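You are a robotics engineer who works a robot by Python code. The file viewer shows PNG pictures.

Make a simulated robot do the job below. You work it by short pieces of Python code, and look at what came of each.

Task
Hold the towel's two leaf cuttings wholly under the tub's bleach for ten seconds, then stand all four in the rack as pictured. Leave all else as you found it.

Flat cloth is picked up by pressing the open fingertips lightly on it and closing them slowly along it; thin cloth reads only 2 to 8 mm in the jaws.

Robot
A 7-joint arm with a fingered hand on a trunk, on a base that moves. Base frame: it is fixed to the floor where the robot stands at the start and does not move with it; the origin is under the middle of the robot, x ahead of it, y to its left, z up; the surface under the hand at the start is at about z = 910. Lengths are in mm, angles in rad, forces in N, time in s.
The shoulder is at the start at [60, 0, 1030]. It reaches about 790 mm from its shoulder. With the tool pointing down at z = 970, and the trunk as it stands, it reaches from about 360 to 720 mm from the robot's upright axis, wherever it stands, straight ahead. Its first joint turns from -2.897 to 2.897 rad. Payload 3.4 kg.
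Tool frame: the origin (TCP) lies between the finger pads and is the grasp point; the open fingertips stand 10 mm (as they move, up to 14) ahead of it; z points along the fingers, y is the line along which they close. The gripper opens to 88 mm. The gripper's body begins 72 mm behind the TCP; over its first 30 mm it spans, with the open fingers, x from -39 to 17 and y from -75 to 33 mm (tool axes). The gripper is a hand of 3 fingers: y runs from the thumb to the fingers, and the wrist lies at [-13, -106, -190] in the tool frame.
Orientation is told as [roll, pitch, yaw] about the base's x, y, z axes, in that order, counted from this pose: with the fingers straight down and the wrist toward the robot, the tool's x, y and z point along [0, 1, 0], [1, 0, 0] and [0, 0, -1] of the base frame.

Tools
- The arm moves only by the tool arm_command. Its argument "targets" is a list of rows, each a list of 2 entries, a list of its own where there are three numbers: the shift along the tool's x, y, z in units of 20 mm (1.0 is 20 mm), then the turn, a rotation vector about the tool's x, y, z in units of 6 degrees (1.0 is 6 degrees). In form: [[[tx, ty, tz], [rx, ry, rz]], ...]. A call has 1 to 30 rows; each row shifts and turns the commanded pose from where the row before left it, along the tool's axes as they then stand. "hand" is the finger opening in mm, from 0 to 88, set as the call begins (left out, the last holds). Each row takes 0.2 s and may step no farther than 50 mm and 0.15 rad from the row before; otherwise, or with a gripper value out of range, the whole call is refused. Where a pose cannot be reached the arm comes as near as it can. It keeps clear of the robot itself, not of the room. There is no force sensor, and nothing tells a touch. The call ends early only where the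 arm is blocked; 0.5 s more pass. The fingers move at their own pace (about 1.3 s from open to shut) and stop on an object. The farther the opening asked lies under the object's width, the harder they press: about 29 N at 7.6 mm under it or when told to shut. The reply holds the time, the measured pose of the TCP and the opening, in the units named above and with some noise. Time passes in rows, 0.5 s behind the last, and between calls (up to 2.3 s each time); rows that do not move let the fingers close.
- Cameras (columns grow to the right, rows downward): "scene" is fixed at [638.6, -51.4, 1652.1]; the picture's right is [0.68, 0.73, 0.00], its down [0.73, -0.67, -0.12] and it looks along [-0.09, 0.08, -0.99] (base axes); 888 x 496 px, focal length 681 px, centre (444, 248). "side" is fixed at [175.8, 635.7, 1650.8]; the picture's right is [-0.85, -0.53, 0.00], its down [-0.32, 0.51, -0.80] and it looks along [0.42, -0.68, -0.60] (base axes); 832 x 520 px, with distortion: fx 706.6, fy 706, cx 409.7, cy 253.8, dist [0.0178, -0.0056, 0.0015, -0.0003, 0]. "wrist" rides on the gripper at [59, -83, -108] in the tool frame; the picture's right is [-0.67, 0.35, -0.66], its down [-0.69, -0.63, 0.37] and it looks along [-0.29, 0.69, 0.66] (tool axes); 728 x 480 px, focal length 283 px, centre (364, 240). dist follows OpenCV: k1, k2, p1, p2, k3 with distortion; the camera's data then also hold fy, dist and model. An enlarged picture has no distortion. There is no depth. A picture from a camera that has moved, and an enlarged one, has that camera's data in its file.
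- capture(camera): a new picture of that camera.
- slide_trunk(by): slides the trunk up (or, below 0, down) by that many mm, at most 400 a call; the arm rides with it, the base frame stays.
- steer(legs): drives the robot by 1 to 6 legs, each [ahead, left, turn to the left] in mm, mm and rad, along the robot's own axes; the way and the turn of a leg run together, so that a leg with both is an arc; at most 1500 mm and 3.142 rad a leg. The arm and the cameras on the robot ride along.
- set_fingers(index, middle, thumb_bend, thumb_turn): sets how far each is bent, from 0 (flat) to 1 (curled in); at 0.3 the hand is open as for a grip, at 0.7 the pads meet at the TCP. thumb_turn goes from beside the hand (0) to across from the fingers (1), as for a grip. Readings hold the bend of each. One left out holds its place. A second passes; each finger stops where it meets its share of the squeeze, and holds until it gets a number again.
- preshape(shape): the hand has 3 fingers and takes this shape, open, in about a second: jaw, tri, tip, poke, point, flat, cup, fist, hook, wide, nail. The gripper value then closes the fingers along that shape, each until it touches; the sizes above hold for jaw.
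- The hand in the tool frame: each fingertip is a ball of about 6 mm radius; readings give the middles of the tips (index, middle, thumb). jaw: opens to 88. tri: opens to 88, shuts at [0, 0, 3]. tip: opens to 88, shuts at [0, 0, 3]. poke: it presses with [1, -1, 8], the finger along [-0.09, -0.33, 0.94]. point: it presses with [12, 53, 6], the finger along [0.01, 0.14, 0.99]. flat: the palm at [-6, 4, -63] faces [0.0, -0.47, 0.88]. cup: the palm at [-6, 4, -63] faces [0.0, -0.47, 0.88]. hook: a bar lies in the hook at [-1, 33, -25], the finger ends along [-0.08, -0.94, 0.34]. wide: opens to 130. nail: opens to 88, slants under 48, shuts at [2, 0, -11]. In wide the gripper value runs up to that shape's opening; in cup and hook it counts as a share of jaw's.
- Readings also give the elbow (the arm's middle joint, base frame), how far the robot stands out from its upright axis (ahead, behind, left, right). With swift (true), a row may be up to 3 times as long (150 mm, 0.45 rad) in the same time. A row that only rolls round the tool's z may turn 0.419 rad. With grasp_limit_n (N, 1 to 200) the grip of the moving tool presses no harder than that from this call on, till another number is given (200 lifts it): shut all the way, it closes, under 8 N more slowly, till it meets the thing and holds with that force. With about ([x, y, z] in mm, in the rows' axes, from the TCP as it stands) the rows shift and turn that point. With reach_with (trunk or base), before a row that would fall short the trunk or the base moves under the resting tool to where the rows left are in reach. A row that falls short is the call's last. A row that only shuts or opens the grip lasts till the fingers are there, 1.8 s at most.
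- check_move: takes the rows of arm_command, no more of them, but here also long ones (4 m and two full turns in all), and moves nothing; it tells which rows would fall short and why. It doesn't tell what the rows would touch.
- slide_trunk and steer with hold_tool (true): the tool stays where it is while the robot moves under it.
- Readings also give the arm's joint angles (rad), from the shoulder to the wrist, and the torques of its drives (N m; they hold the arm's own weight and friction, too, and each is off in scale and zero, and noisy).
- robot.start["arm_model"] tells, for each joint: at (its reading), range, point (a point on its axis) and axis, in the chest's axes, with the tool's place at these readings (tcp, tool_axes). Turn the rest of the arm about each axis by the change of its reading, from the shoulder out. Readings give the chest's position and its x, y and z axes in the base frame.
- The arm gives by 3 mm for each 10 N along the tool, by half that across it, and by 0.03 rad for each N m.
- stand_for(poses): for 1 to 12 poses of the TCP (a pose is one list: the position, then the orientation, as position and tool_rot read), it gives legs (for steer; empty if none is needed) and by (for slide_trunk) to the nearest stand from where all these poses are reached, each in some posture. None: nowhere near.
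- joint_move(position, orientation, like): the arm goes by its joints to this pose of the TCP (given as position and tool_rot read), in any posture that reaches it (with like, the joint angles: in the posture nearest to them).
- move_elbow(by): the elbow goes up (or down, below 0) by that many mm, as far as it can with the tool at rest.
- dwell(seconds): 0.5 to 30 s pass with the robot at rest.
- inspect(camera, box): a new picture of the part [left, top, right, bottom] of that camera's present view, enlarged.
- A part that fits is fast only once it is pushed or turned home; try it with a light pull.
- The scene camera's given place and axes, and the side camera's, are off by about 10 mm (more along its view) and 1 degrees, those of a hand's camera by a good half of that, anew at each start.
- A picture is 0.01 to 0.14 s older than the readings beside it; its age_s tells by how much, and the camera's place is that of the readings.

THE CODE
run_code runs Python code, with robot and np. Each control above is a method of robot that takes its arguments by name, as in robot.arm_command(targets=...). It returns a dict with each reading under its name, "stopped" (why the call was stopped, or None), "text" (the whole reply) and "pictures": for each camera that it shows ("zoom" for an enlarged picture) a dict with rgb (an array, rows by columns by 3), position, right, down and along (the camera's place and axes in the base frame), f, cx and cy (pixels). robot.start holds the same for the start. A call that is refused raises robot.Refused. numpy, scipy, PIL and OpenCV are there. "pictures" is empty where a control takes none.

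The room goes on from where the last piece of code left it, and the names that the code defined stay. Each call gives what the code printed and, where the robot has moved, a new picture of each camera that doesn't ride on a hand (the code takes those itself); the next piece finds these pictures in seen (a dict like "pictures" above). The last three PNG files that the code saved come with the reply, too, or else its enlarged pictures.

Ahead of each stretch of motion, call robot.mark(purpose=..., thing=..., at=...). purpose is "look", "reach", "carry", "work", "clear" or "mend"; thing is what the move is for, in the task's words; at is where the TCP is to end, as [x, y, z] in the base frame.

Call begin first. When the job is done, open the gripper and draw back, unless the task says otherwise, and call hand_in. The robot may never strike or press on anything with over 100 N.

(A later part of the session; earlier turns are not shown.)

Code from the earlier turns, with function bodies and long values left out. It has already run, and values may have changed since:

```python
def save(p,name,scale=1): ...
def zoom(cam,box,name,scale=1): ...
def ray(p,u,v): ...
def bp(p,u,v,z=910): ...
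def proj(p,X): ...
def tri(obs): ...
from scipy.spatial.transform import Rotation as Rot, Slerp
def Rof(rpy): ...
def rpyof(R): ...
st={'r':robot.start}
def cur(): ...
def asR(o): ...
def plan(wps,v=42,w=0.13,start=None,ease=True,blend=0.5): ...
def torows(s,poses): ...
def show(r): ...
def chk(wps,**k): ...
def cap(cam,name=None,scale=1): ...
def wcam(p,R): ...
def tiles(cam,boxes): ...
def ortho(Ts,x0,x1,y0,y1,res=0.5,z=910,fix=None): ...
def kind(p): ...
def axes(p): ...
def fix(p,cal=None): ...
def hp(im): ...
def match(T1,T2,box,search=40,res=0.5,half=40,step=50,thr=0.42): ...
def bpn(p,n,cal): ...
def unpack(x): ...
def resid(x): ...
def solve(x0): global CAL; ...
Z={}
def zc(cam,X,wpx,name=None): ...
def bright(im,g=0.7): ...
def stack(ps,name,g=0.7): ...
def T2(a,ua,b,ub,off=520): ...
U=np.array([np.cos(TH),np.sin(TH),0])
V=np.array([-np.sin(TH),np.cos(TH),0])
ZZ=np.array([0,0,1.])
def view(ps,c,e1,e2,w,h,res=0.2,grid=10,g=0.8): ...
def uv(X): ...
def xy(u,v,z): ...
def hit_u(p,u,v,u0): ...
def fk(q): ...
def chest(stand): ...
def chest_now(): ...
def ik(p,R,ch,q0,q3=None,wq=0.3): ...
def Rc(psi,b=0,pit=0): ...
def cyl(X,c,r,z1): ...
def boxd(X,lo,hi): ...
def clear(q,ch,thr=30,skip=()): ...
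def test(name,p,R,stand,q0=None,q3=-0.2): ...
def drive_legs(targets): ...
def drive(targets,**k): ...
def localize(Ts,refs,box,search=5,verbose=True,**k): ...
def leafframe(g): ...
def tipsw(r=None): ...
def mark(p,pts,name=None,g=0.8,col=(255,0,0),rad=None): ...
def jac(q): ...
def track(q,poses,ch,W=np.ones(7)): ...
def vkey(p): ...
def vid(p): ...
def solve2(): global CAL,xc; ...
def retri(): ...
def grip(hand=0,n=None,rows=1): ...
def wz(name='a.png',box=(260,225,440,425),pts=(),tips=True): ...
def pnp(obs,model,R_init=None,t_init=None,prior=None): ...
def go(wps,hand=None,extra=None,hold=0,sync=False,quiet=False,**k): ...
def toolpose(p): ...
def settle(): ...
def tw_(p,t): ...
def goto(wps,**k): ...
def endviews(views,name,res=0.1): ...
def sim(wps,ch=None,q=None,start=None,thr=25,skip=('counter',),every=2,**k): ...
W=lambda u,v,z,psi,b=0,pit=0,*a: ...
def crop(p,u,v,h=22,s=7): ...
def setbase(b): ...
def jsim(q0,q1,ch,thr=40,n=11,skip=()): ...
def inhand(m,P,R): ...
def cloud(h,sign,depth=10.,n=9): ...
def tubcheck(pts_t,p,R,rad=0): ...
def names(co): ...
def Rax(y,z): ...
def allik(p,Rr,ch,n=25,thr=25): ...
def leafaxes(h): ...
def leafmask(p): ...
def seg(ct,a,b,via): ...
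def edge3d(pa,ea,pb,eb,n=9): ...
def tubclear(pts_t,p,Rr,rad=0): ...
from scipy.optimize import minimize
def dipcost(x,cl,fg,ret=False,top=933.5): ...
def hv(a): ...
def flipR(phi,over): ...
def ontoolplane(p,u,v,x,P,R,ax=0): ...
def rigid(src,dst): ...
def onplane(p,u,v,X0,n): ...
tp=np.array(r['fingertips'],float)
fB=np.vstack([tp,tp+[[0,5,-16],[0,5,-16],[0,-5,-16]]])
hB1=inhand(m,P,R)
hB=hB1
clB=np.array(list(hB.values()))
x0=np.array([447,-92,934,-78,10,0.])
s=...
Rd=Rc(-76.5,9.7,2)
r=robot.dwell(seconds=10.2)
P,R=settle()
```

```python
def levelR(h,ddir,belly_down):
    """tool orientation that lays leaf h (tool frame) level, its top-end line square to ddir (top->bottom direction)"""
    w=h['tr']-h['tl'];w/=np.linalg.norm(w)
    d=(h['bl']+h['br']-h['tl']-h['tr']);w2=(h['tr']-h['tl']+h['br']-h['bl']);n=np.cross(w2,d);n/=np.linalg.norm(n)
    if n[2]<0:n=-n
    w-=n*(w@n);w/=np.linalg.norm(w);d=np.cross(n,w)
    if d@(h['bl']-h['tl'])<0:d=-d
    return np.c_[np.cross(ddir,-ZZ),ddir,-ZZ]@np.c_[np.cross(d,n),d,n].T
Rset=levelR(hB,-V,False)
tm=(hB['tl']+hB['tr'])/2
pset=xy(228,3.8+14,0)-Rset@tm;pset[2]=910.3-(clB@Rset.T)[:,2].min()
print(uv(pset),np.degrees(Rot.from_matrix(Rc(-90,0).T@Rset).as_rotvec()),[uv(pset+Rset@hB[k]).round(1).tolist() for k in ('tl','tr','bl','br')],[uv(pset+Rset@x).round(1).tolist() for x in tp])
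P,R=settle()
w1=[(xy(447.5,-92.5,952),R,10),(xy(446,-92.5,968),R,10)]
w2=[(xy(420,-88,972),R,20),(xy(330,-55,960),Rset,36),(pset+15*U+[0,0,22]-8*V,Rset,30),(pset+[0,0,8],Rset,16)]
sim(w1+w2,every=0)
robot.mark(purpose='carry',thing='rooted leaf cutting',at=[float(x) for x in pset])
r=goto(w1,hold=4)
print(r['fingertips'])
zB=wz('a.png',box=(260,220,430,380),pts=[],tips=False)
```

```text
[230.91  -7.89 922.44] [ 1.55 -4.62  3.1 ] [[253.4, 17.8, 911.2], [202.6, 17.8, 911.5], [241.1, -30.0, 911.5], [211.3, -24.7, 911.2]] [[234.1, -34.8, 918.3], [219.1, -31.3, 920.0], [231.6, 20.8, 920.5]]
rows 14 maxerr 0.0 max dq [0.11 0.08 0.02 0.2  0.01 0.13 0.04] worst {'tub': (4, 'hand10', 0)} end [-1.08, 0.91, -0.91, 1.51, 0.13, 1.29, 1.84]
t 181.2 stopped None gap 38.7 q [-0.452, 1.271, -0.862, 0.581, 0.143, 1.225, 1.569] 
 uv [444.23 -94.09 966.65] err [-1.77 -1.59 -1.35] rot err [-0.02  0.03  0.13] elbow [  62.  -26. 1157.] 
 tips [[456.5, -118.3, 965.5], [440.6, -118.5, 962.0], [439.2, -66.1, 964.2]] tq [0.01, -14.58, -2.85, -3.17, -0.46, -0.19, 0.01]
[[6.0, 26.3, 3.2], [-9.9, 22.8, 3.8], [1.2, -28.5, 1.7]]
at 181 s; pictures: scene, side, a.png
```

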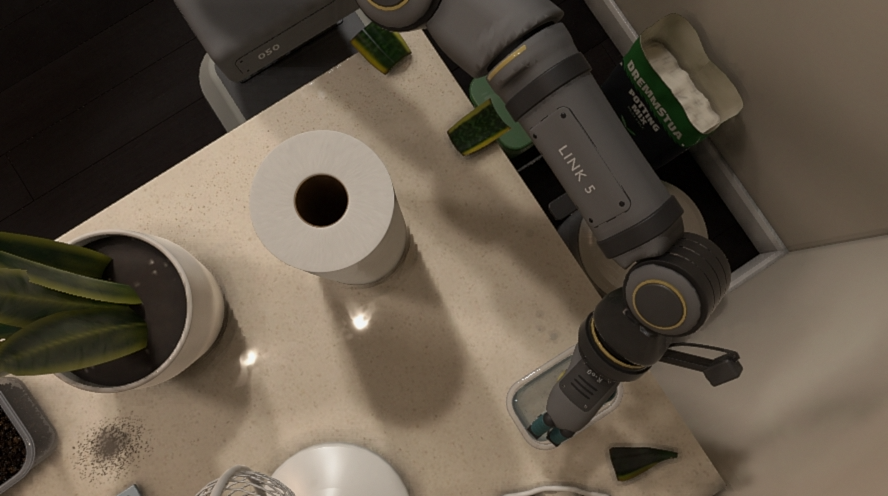

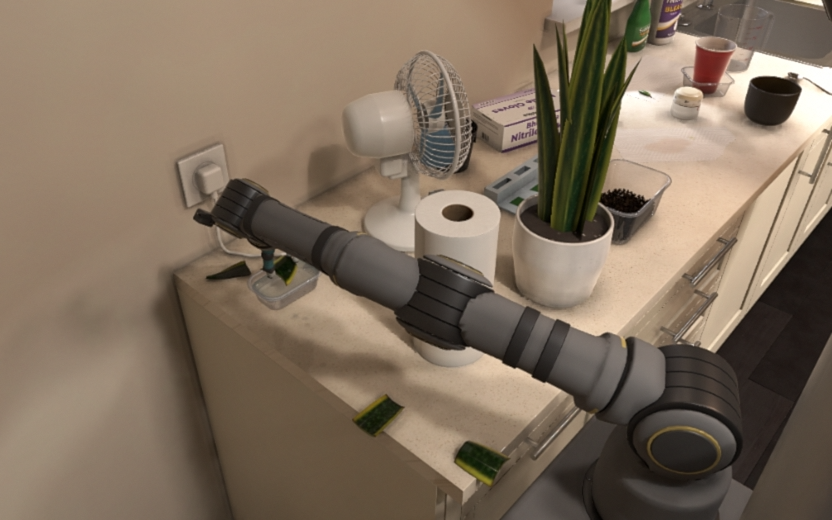

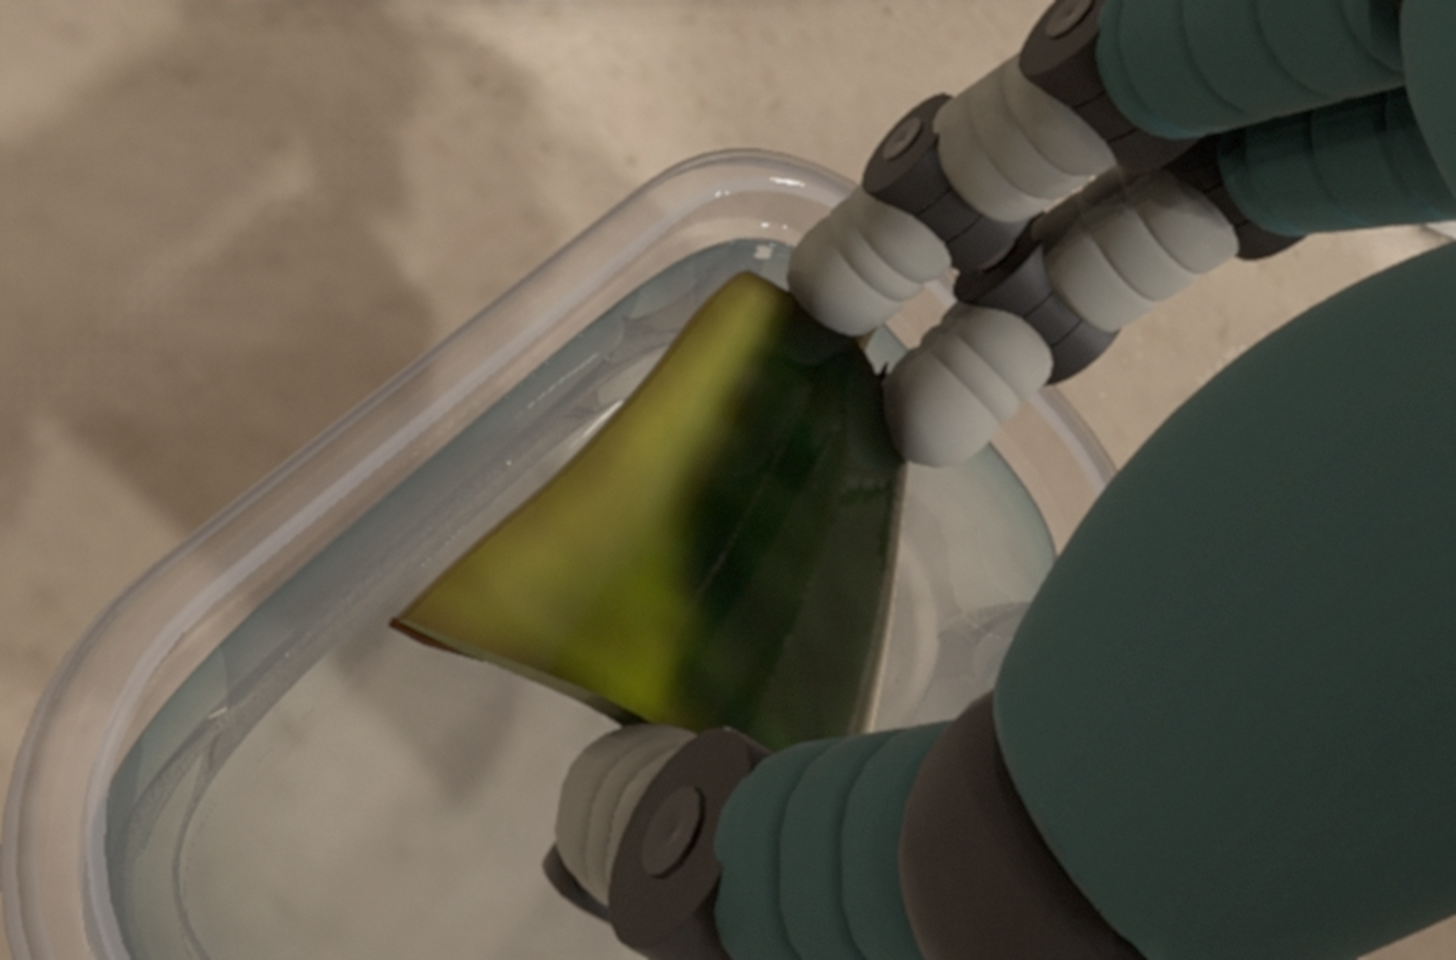

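```python
Rs2=Rset@Rot.from_euler('y',-4,degrees=True).as_matrix()
w2=[(xy(415,-88,972),R,22),(xy(365,-72,966),Rs2,30),(xy(300,-45,942),Rs2,32),(xy(232,-14,929),Rs2,26)]
r=goto(w2)
print(r['fingertips'])
P,R=settle()
zB=wz('a.png',box=(260,220,430,380),pts=[P+R@hB[k] for k in ('tl','tr','bl','br')],tips=False)
stack([zc('side',P,110,'sB2'),zc('scene',P,150,'cB2')],'b.png')
```

```text
t 182.8 stopped None gap 36.9 q [-0.368, 1.346, -0.815, 0.307, 0.176, 1.719, 1.63] 
 uv [376.48 -74.94 968.32] err [144.48 -60.94  39.32] rot err [-0.81 -4.21  3.51] elbow [  74.  -44. 1134.] 
 tips [[380.3, -99.4, 964.7], [367.1, -97.3, 963.9], [377.1, -48.4, 967.2]] tq [0.48, -14.01, -1.59, -3.38, -0.37, 0.11, -0.03]
[[3.8, 24.6, 2.7], [-9.2, 22.4, 4.6], [1.0, -26.5, 1.7]]
at 183 s; pictures: scene, side, a.png, b.png
```

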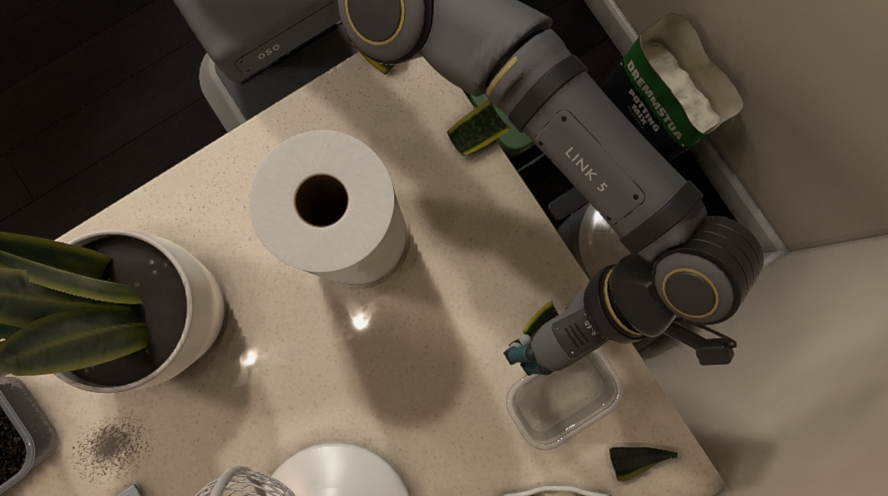

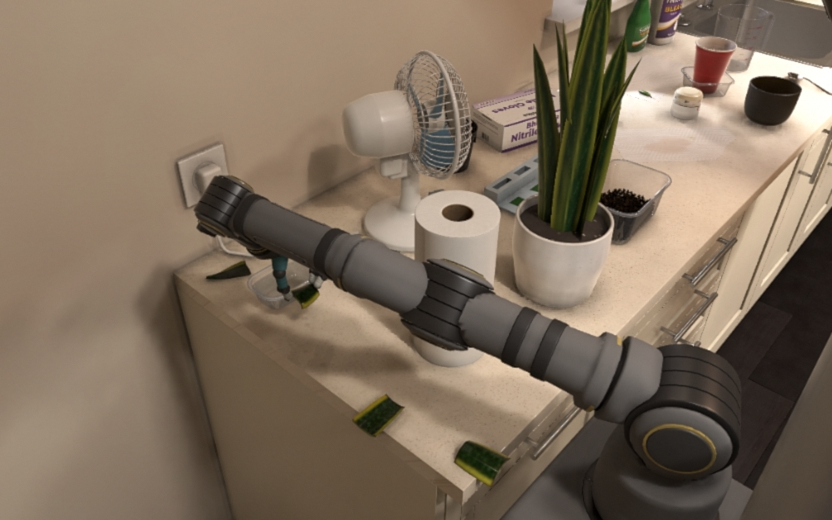

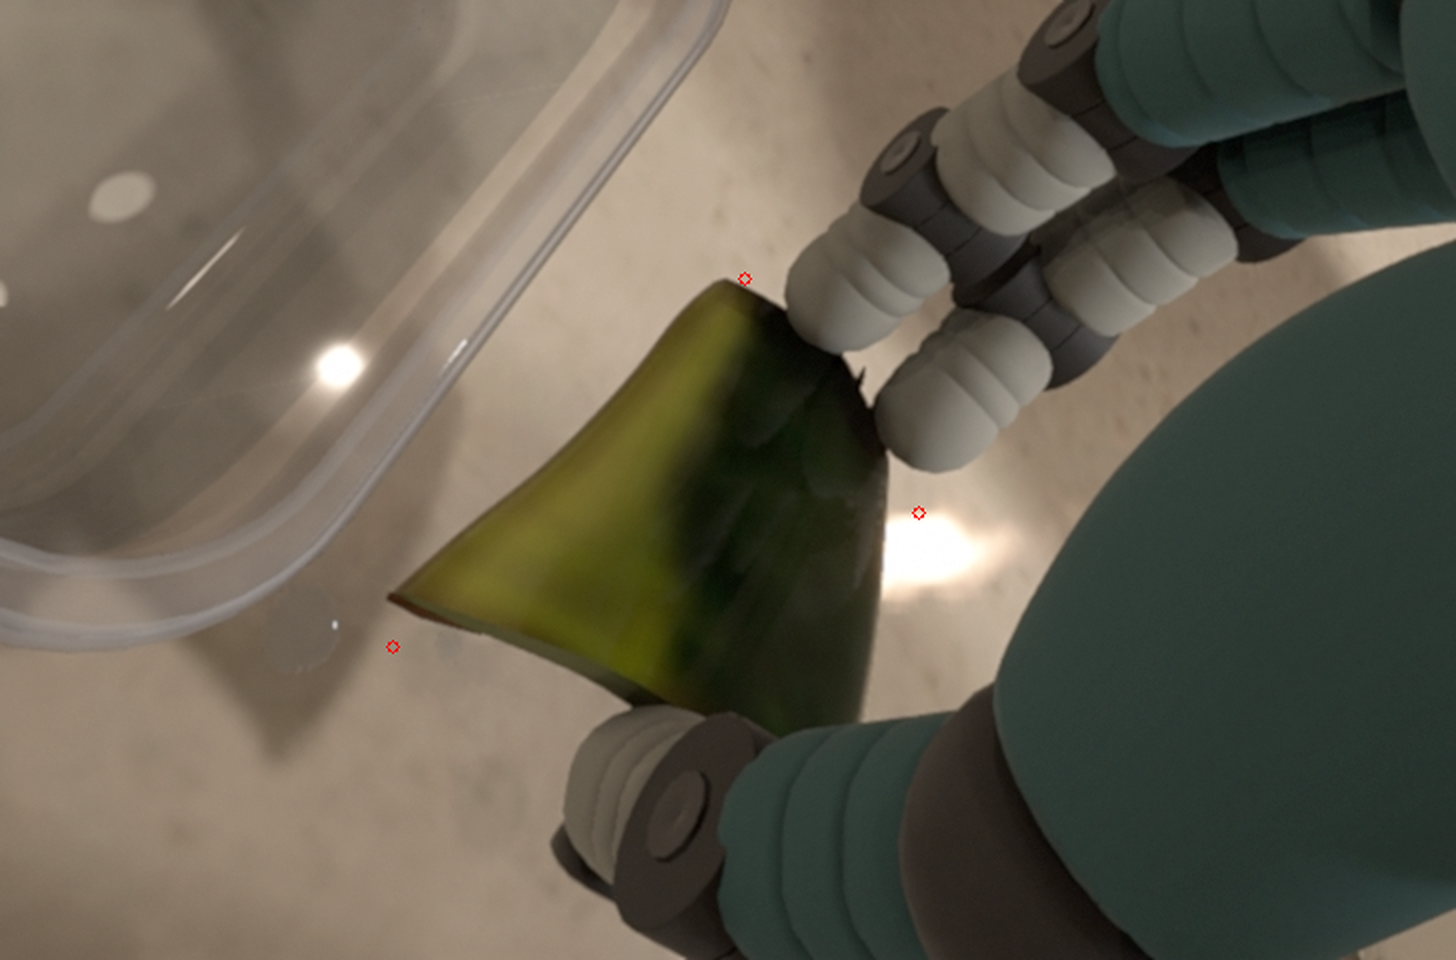

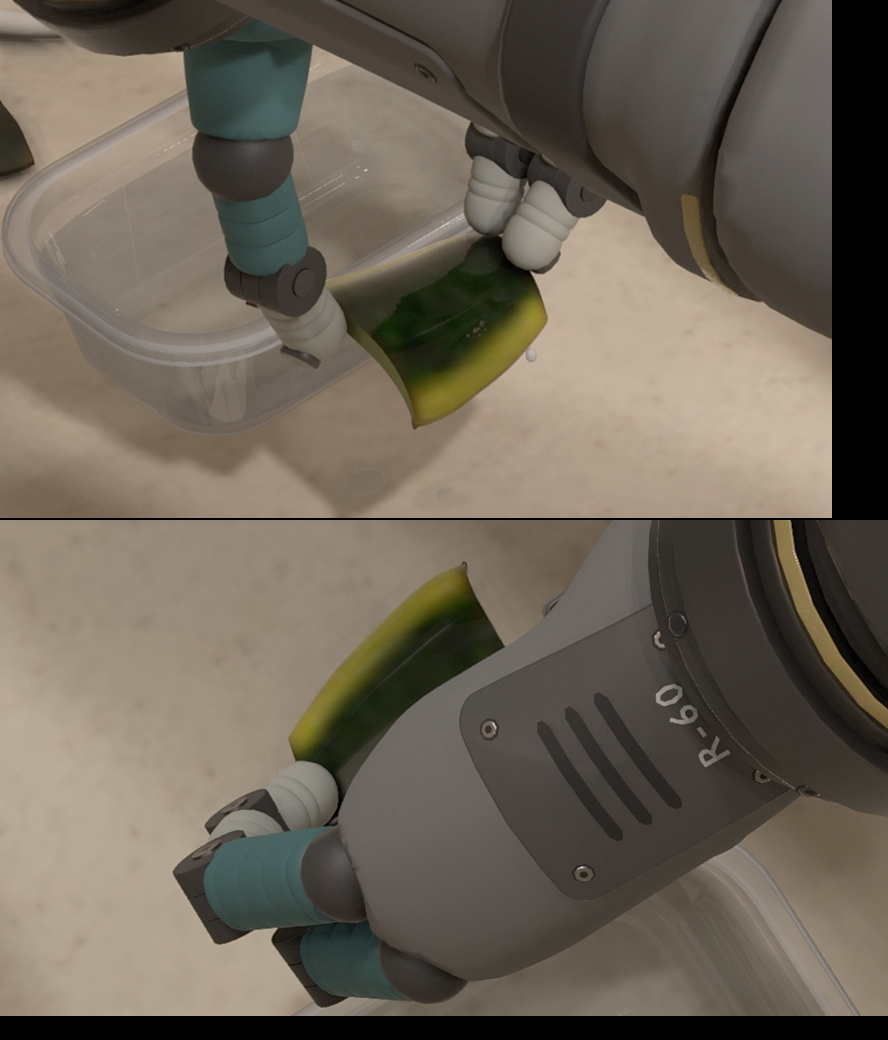

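```python
robot.mark(purpose='mend',thing='rooted leaf cutting',at=[float(x) for x in xy(325,-62,927)])
r=goto([(xy(352,-69,952),R,34),(xy(330,-63,933),R,30),(xy(326,-62,927),R,14)],ease=False,extra={'grasp_limit_n':1.5})
print(r['fingertips'])
P,R=settle()
zB=wz('a.png',box=(260,220,430,380),pts=[P+R@hB[k] for k in ('tl','tr','bl','br')],tips=False)
stack([zc('side',P,110,'sB2'),zc('scene',P,150,'cB2')],'b.png')
```

```text
t 184.0 stopped None gap 36.7 q [-0.737, 1.129, -0.887, 1.07, 0.178, 1.353, 1.648] 
 uv [326.35 -64.05 927.13] err [ 0.35 -2.05  0.13] rot err [-0.31  0.17  0.04] elbow [  21.   31. 1191.] 
 tips [[330.1, -88.6, 923.7], [316.5, -86.0, 924.5], [325.2, -36.4, 924.7]] tq [-0.31, -12.56, -3.81, -2.84, -0.42, 0.06, 0.03]
[[3.8, 24.6, 2.7], [-9.8, 21.9, 3.0], [-0.7, -27.6, 3.0]]
at 184 s; pictures: scene, side, a.png, b.png
```

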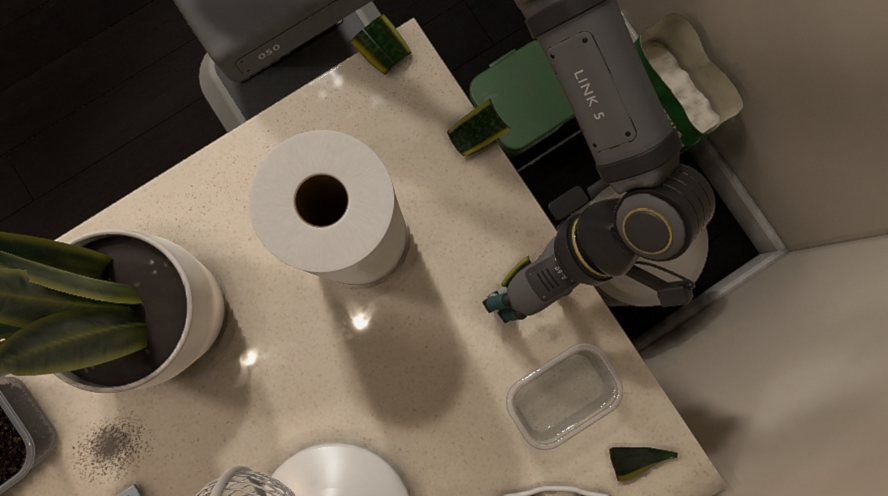

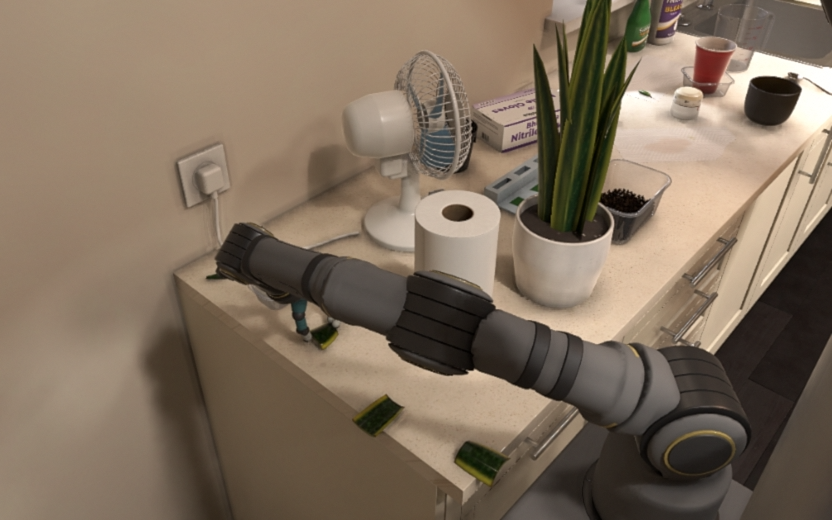

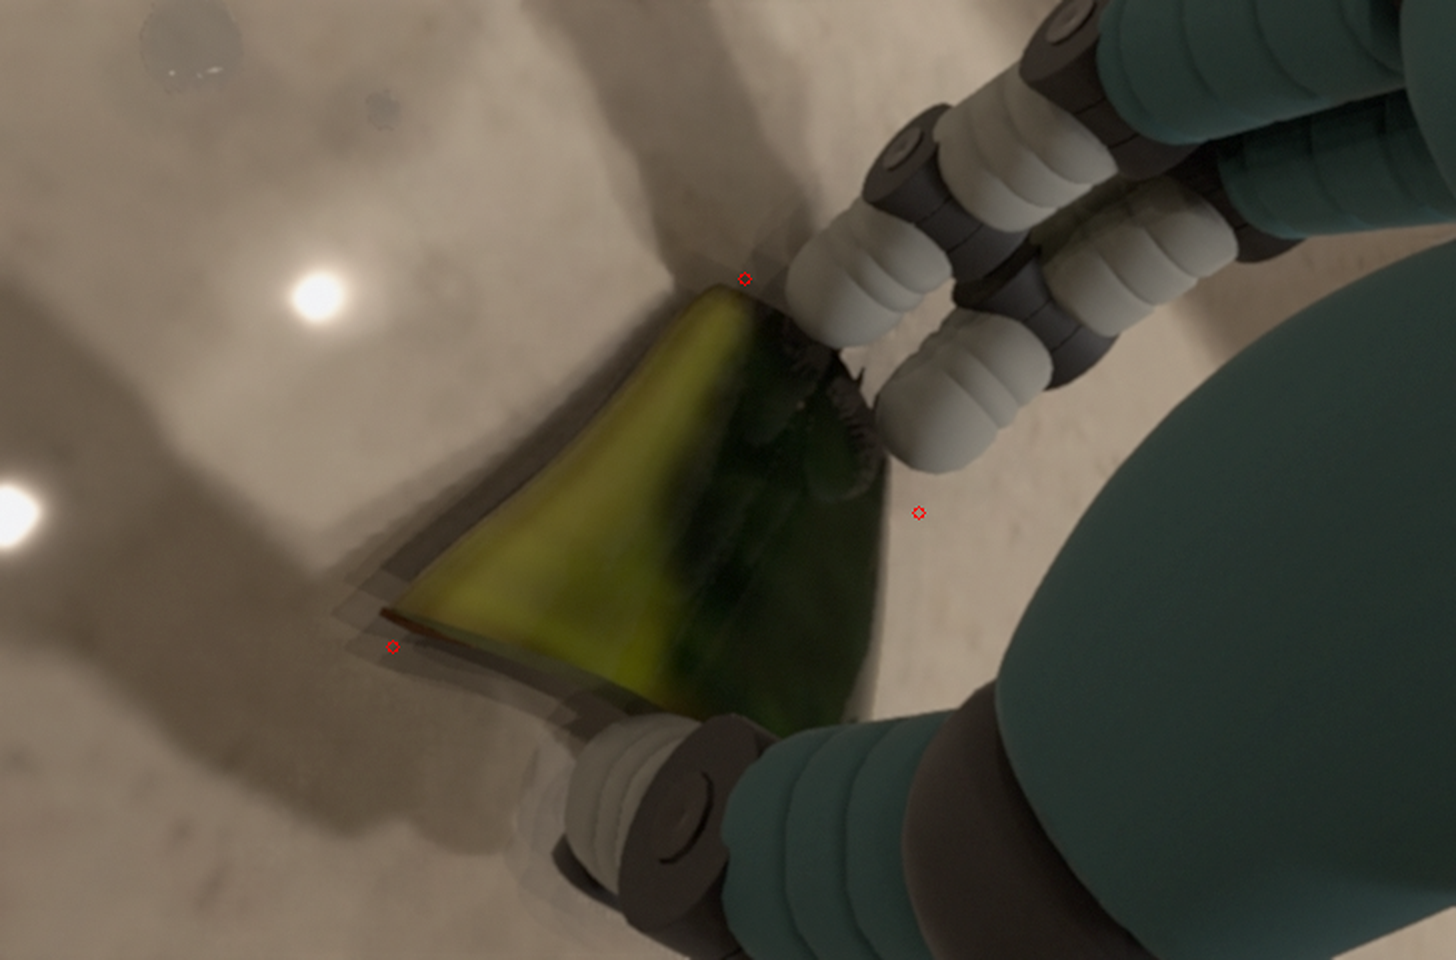

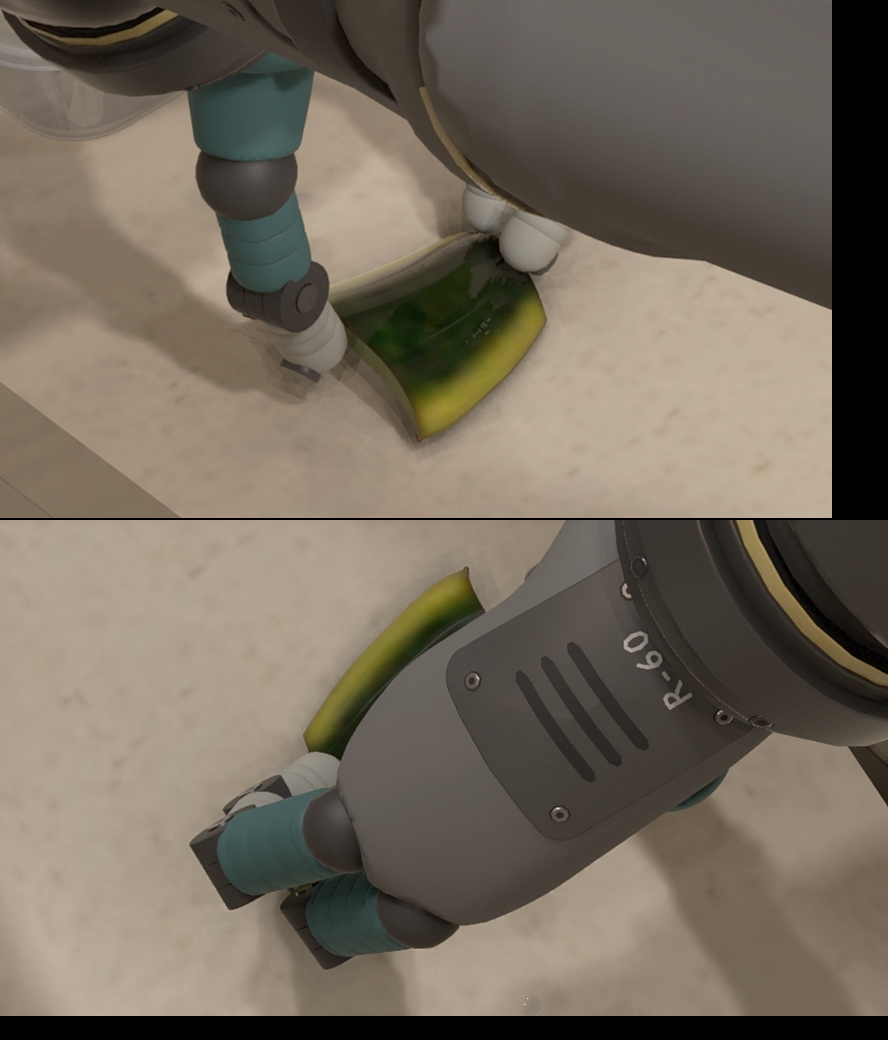

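```python
obs=[(Z['sB2'],'tr',418,441),(Z['sB2'],'br',546,322),(Z['cB2'],'tr',467,47),(Z['cB2'],'br',304,216),(zB,'tl',190.5,305.5),(zB,'bl',361,142.5)]
mB3=pnp(obs,{k:P+R@x for k,x in hB.items()});hB3=inhand(mB3,P,R)
for k in ('tl','tr','bl','br','root'): print(k,uv(mB3[k]),hB3[k])
print(min(x[2] for x in mB3.values()),uv(mB3['k0']),uv(mB3['k8']))
```

```text
pnp res mm [-0.17, 0.09, -0.01, -0.25, 0.08, 0.58, -0.28, -0.04, 0.22, 0.24, -0.08, 0.41] x [1.05, 0.35, -2.48, 2.4, -1.91, -1.73]
tl [349.4  -38.11 916.64] [ 24.06 -25.53   9.14]
tr [298.73 -38.32 914.23] [-26.27 -25.71  15.52]
bl [337.48 -85.86 912.33] [12.03 22.19 13.46]
br [307.7  -80.6  910.84] [-17.48  16.71  17.38]
root [324.25 -93.25 917.62] [-1.64 29.36  9.09]
909.9925156501025 [321.22 -84.24 919.88] [322.12 -39.75 926.48]
at 184 s; pictures: none, as the robot has not moved
```

```python
RB=Rc(-91,0,-3.3)
pB=xy(325.3,-62,921.3)
r=goto([(P+[0,0,-.1],R,0.1),(pB,RB,5)],hand=49,extra={'grasp_limit_n':4})
print(r['fingertips'])
P,R=settle()
zB=wz('a.png',box=(260,220,430,380),pts=[])
```

```text
t 185.8 stopped None gap 49.0 q [-0.784, 1.084, -0.897, 1.189, 0.202, 1.244, 1.7] 
 uv [323.93 -59.96 923.95] err [-1.37  2.04  2.65] rot err [ 0.12 -0.01 -0.1 ] elbow [  11.   40. 1198.] 
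 tips [[328.4, -89.8, 919.2], [314.9, -91.2, 918.8], [324.5, -28.6, 923.2]] tq [-0.5, -11.64, -3.36, -2.49, -0.02, 0.0, 0.02]
[[5.0, 30.0, 3.0], [-8.4, 31.7, 3.3], [0.0, -31.3, 2.6]]
at 186 s; pictures: scene, side, a.png
```

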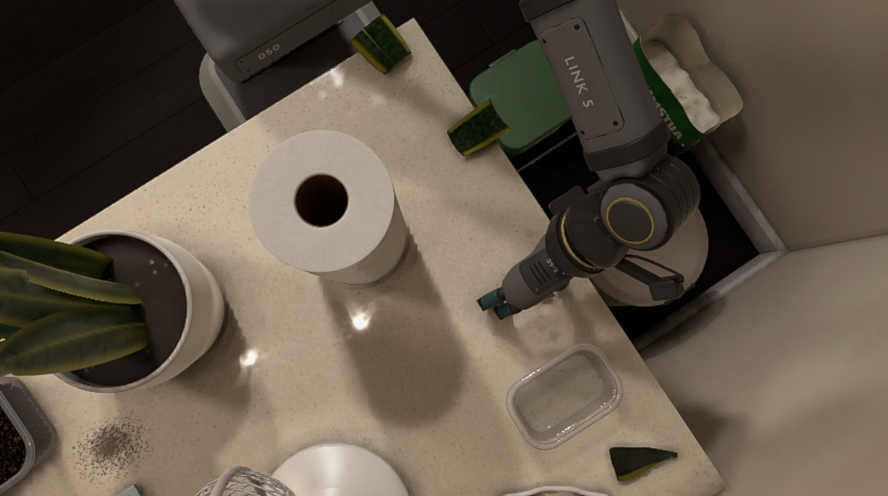

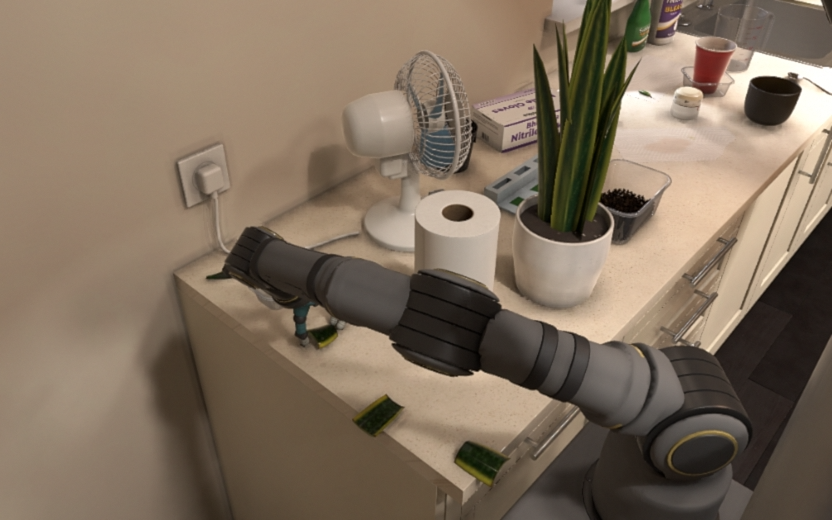

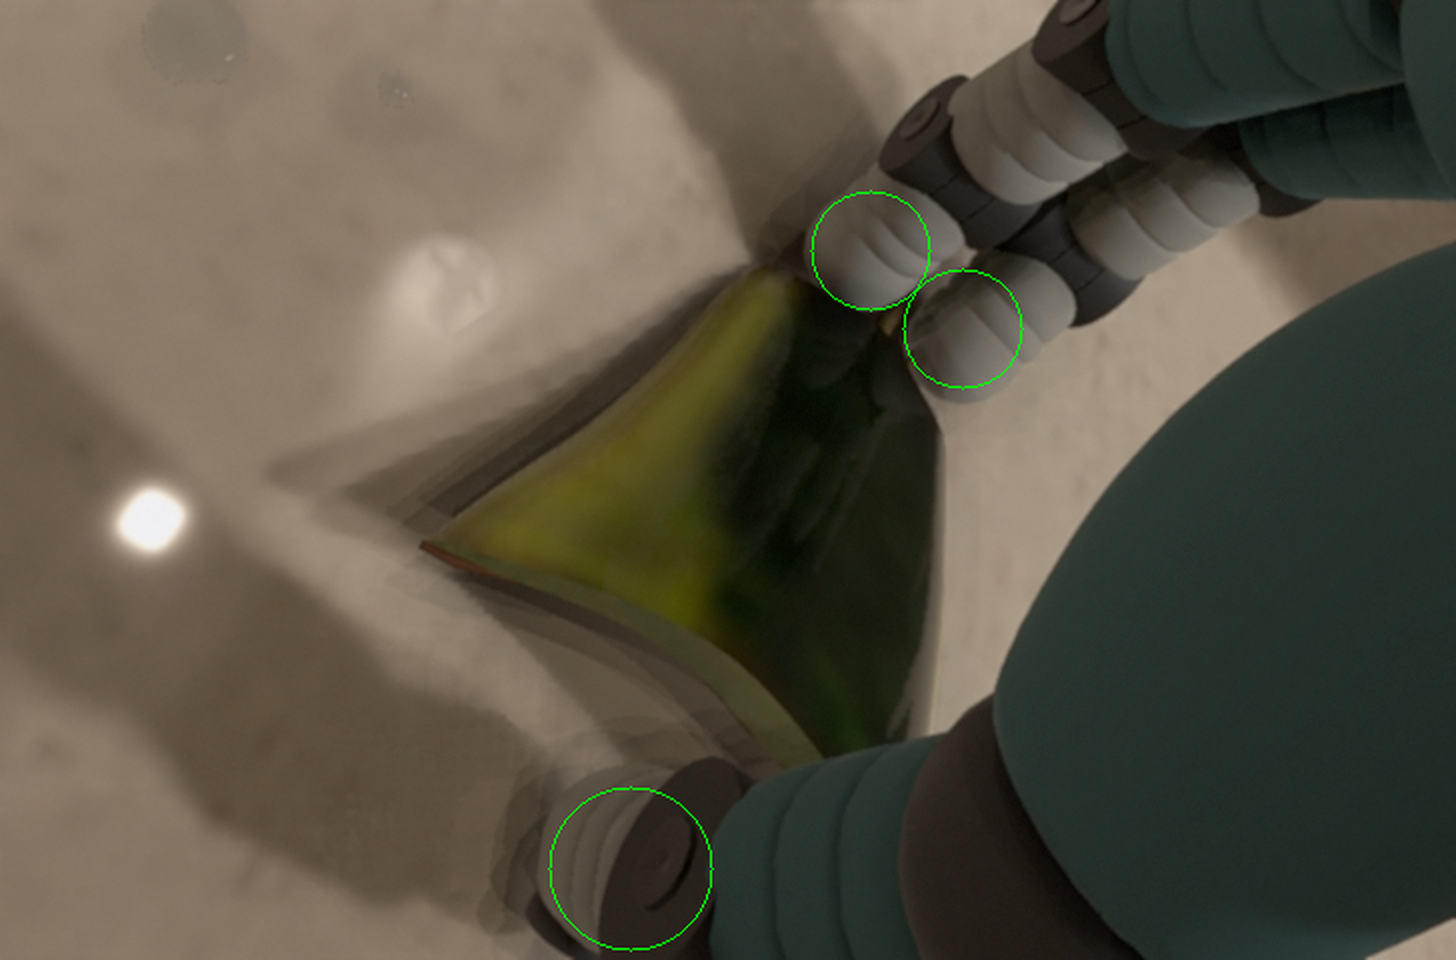

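```python
stack([zc('side',P,80,'sB2'),zc('scene',P,130,'cB2')],'b.png')
z2=wz('a.png',box=(335,245,415,310),pts=[],tips=False)
```

```text
at 186 s; pictures: b.png, a.png
```

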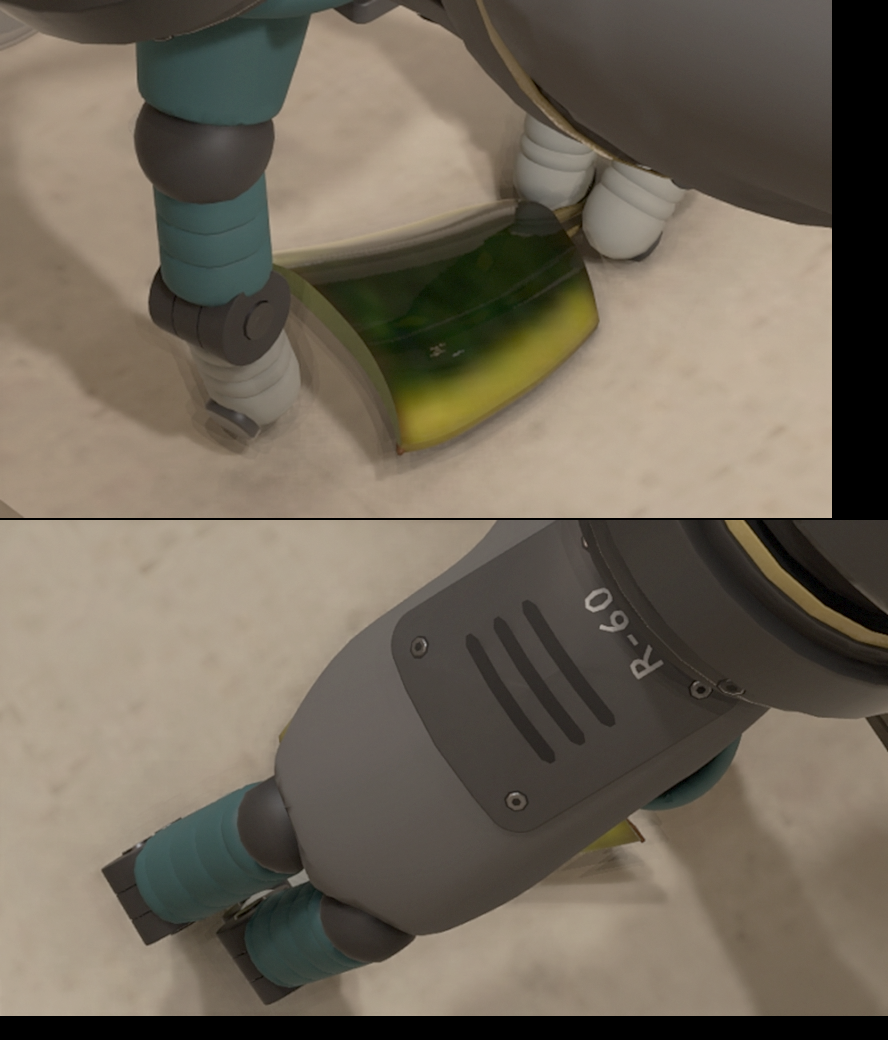

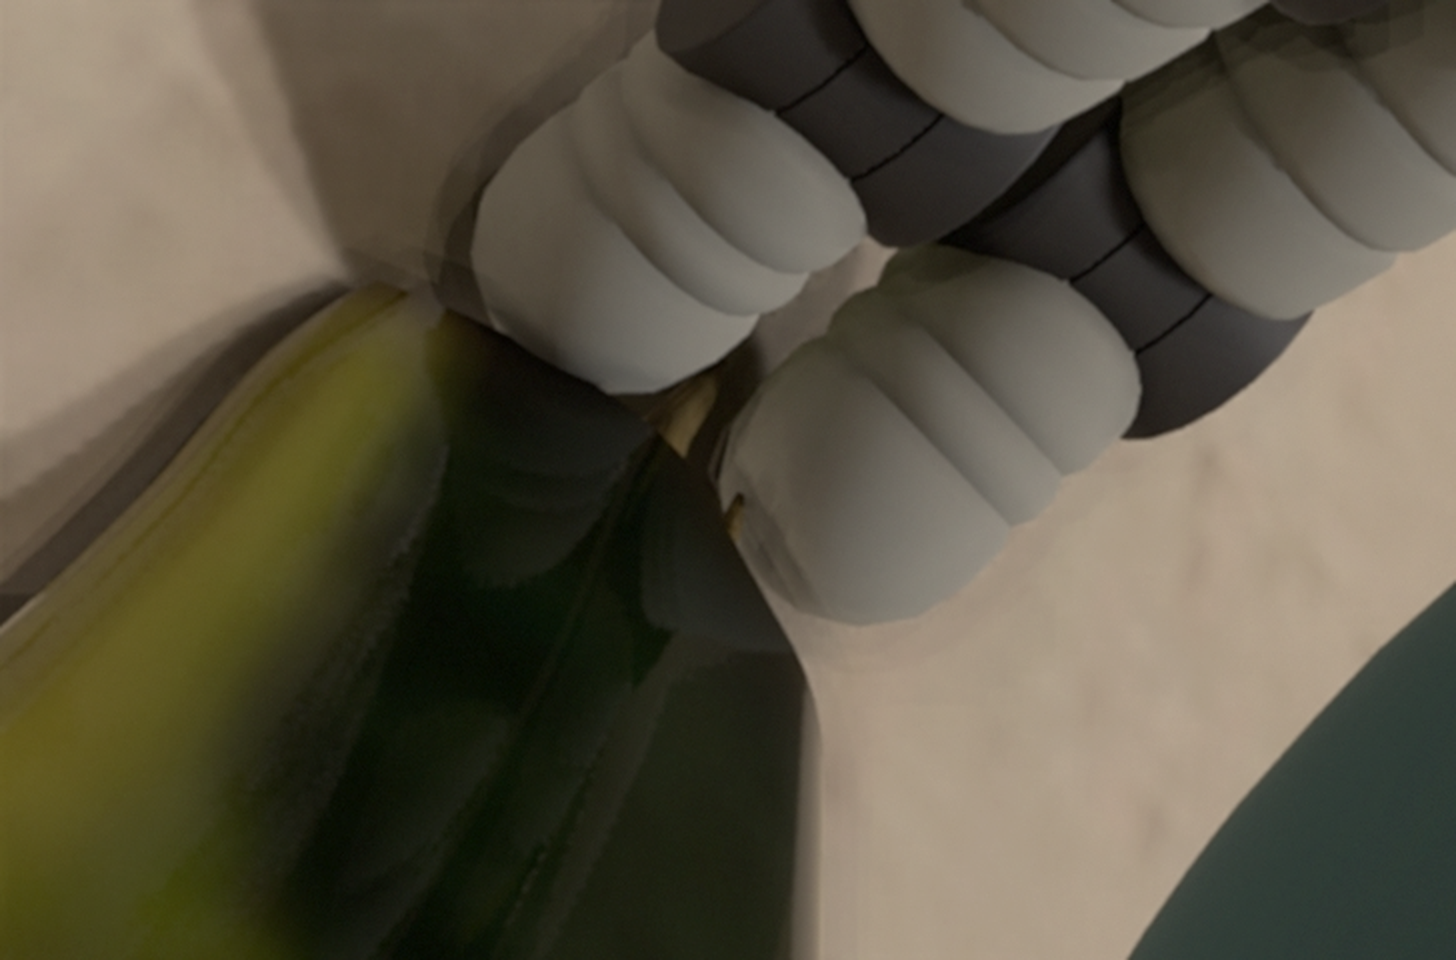

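```python
r=goto([(P+[0,0,-.1],R,0.1),(P+2.8*U-3*V+[0,0,-2.0],R,4)],hand=61)
print(r['fingertips'])
P,R=settle()
zB=wz('a.png',box=(260,220,430,380),pts=[])
stack([zc('side',P,80,'sB2'),zc('scene',P,130,'cB2')],'b.png')
```

```text
t 187.3 stopped None gap 61.5 q [-0.771, 1.094, -0.895, 1.169, 0.201, 1.253, 1.7] 
 uv [324.38 -62.92 921.93] err [-2.35  0.04 -0.02] rot err [-0.26  0.23  0.06] elbow [  13.   37. 1198.] 
 tips [[328.9, -98.4, 917.1], [313.5, -98.8, 917.1], [325.2, -25.9, 921.0]] tq [0.76, -9.71, -2.64, -2.51, 0.18, -0.47, -0.03]
[[5.2, 35.6, 2.9], [-10.2, 36.3, 2.9], [0.2, -36.9, 2.9]]
at 187 s; pictures: scene, side, a.png, b.png
```

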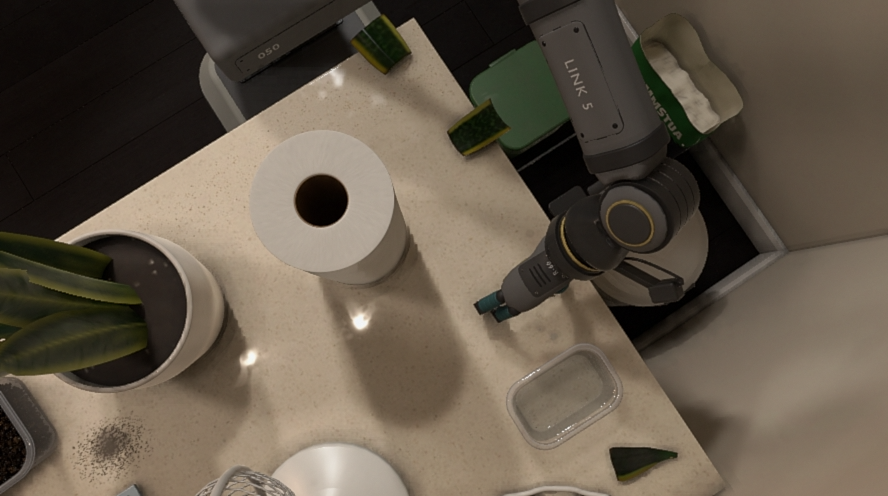

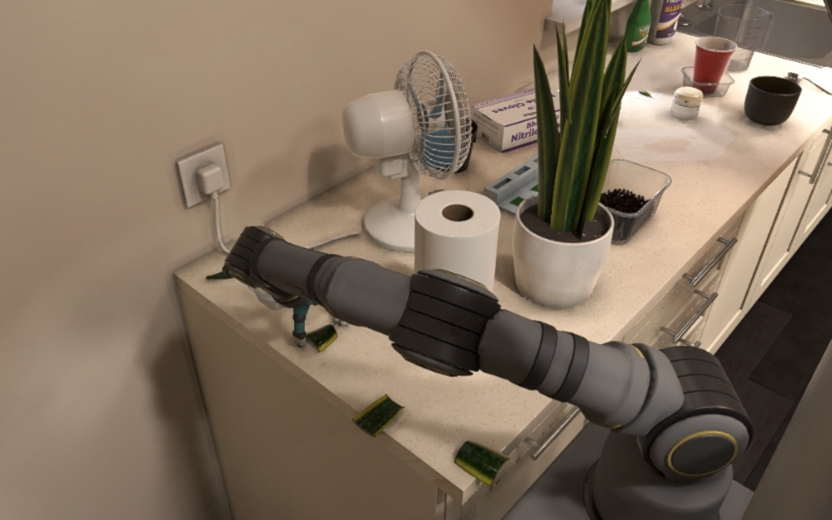

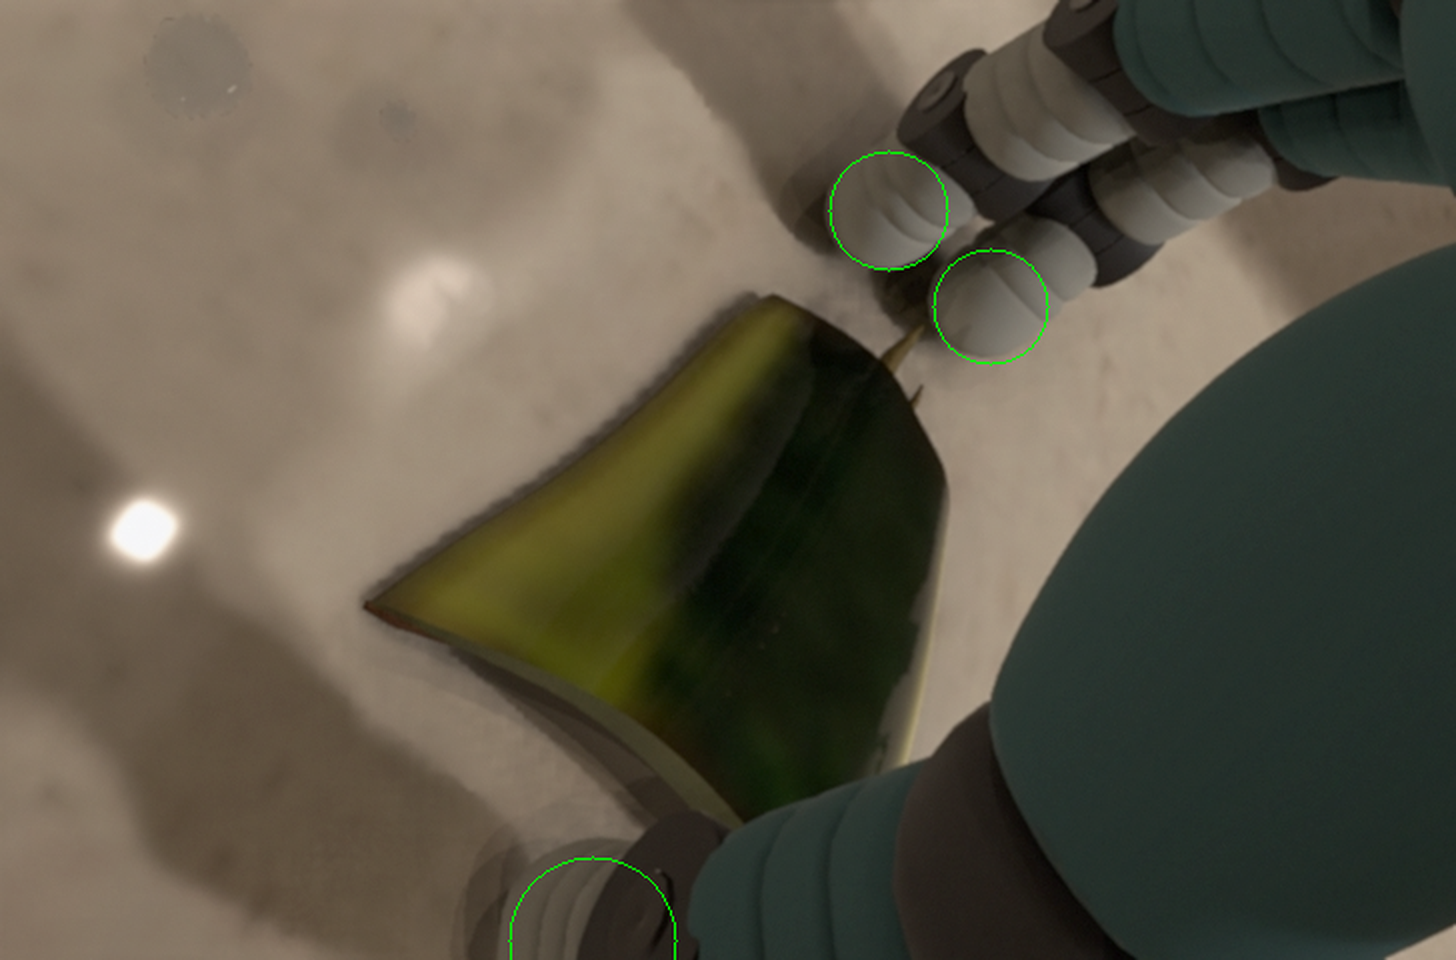

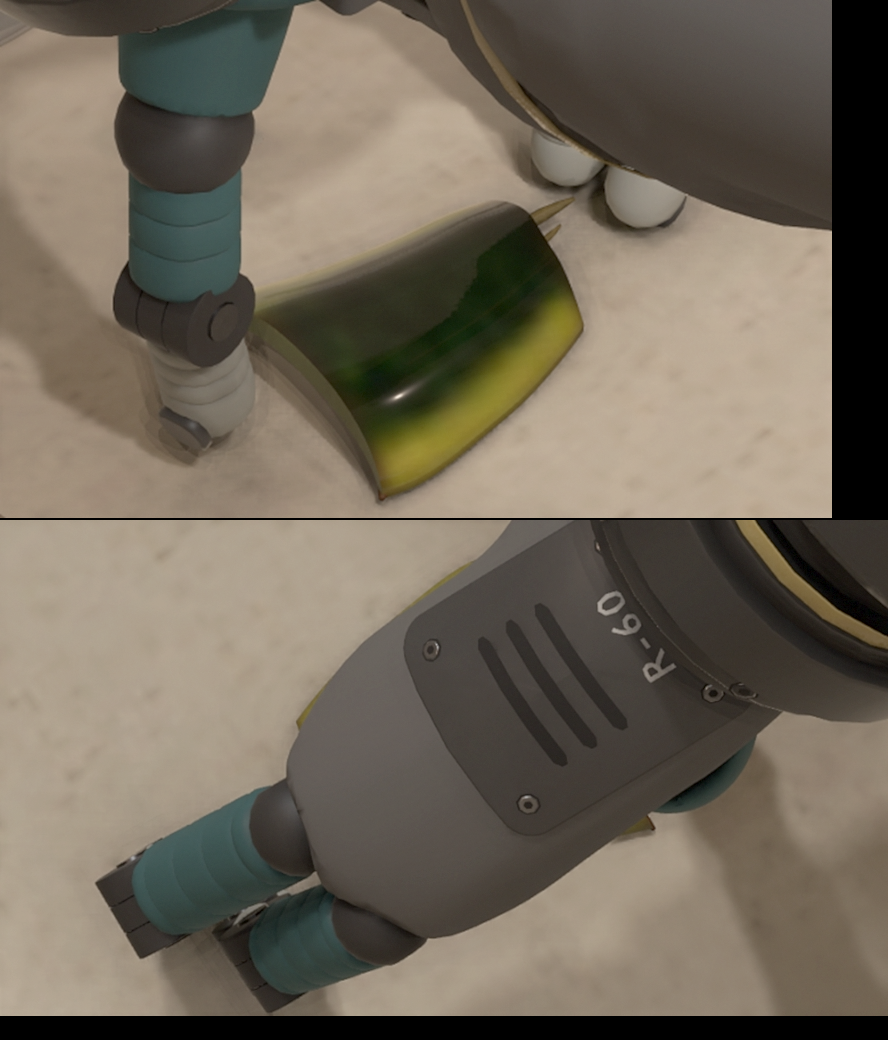

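```python
obs=[(Z['sB2'],'tr',381,499),(Z['sB2'],'br',584,329),(Z['sB2'],'root',574,199),(Z['cB2'],'tl',655,309),(Z['cB2'],'br',297,205),(zB,'tl',182,303),(zB,'bl',386,147.5),(zB,'root',461,163)]
mB4=pnp(obs,mB3)
for k in ('tl','tr','bl','br','root'): print(k,uv(mB4[k]),R.T@(mB4[k]-P))
robot.mark(purpose='reach',thing='rooted leaf cutting',at=[float(x) for x in P])
r=goto([(P+[0,0,.4]+1.5*V,R,8)],hand=0,extra={'grasp_limit_n':4.5},hold=8)
print(r['fingertips'],r['bend'])
P,R=settle()
zB=wz('a.png',box=(260,220,430,380),pts=[mB4[k] for k in ('tl','tr','bl','br','root')])
stack([zc('side',P,80,'sB2'),zc('scene',P,130,'cB2')],'b.png')
```

```text
pnp res mm [0.08, 0.21, -0.26, 0.2, 0.18, -0.39, 0.09, -0.87, -0.08, -1.36, -0.09, -0.88, -0.78, -0.68, 0.02, -0.5] x [-0.44, 2.5, -1.9, -1.86, 1.16, -2.83]
tl [350.6  -38.16 912.55] [ 25.8  -24.69  10.65]
tr [300.08 -33.7  911.36] [-24.78 -28.15  12.2 ]
bl [334.15 -84.73 911.83] [10.2  22.15  8.87]
br [304.96 -76.77 910.69] [-19.13  14.8   10.51]
root [320.45 -90.46 917.93] [-3.41 27.79  2.5 ]
t 190.0 stopped None gap 41.1 q [-0.771, 1.094, -0.894, 1.168, 0.202, 1.25, 1.7] 
 uv [326.34 -61.93 922.21] err [ 1.97 -0.51 -0.11] rot err [ 0.19 -0.23  0.05] elbow [  13.   37. 1198.] 
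 tips [[332.4, -84.9, 916.8], [317.3, -86.9, 917.7], [327.8, -31.7, 920.7]] tq [-0.38, -10.92, -2.76, -1.95, 0.09, 0.0, -0.04]
[[6.5, 23.1, 4.1], [-8.6, 25.3, 3.0], [0.9, -30.1, 3.3]] [0.54, 0.52, 0.48, 1.0]
at 190 s; pictures: scene, side, a.png, b.png
```

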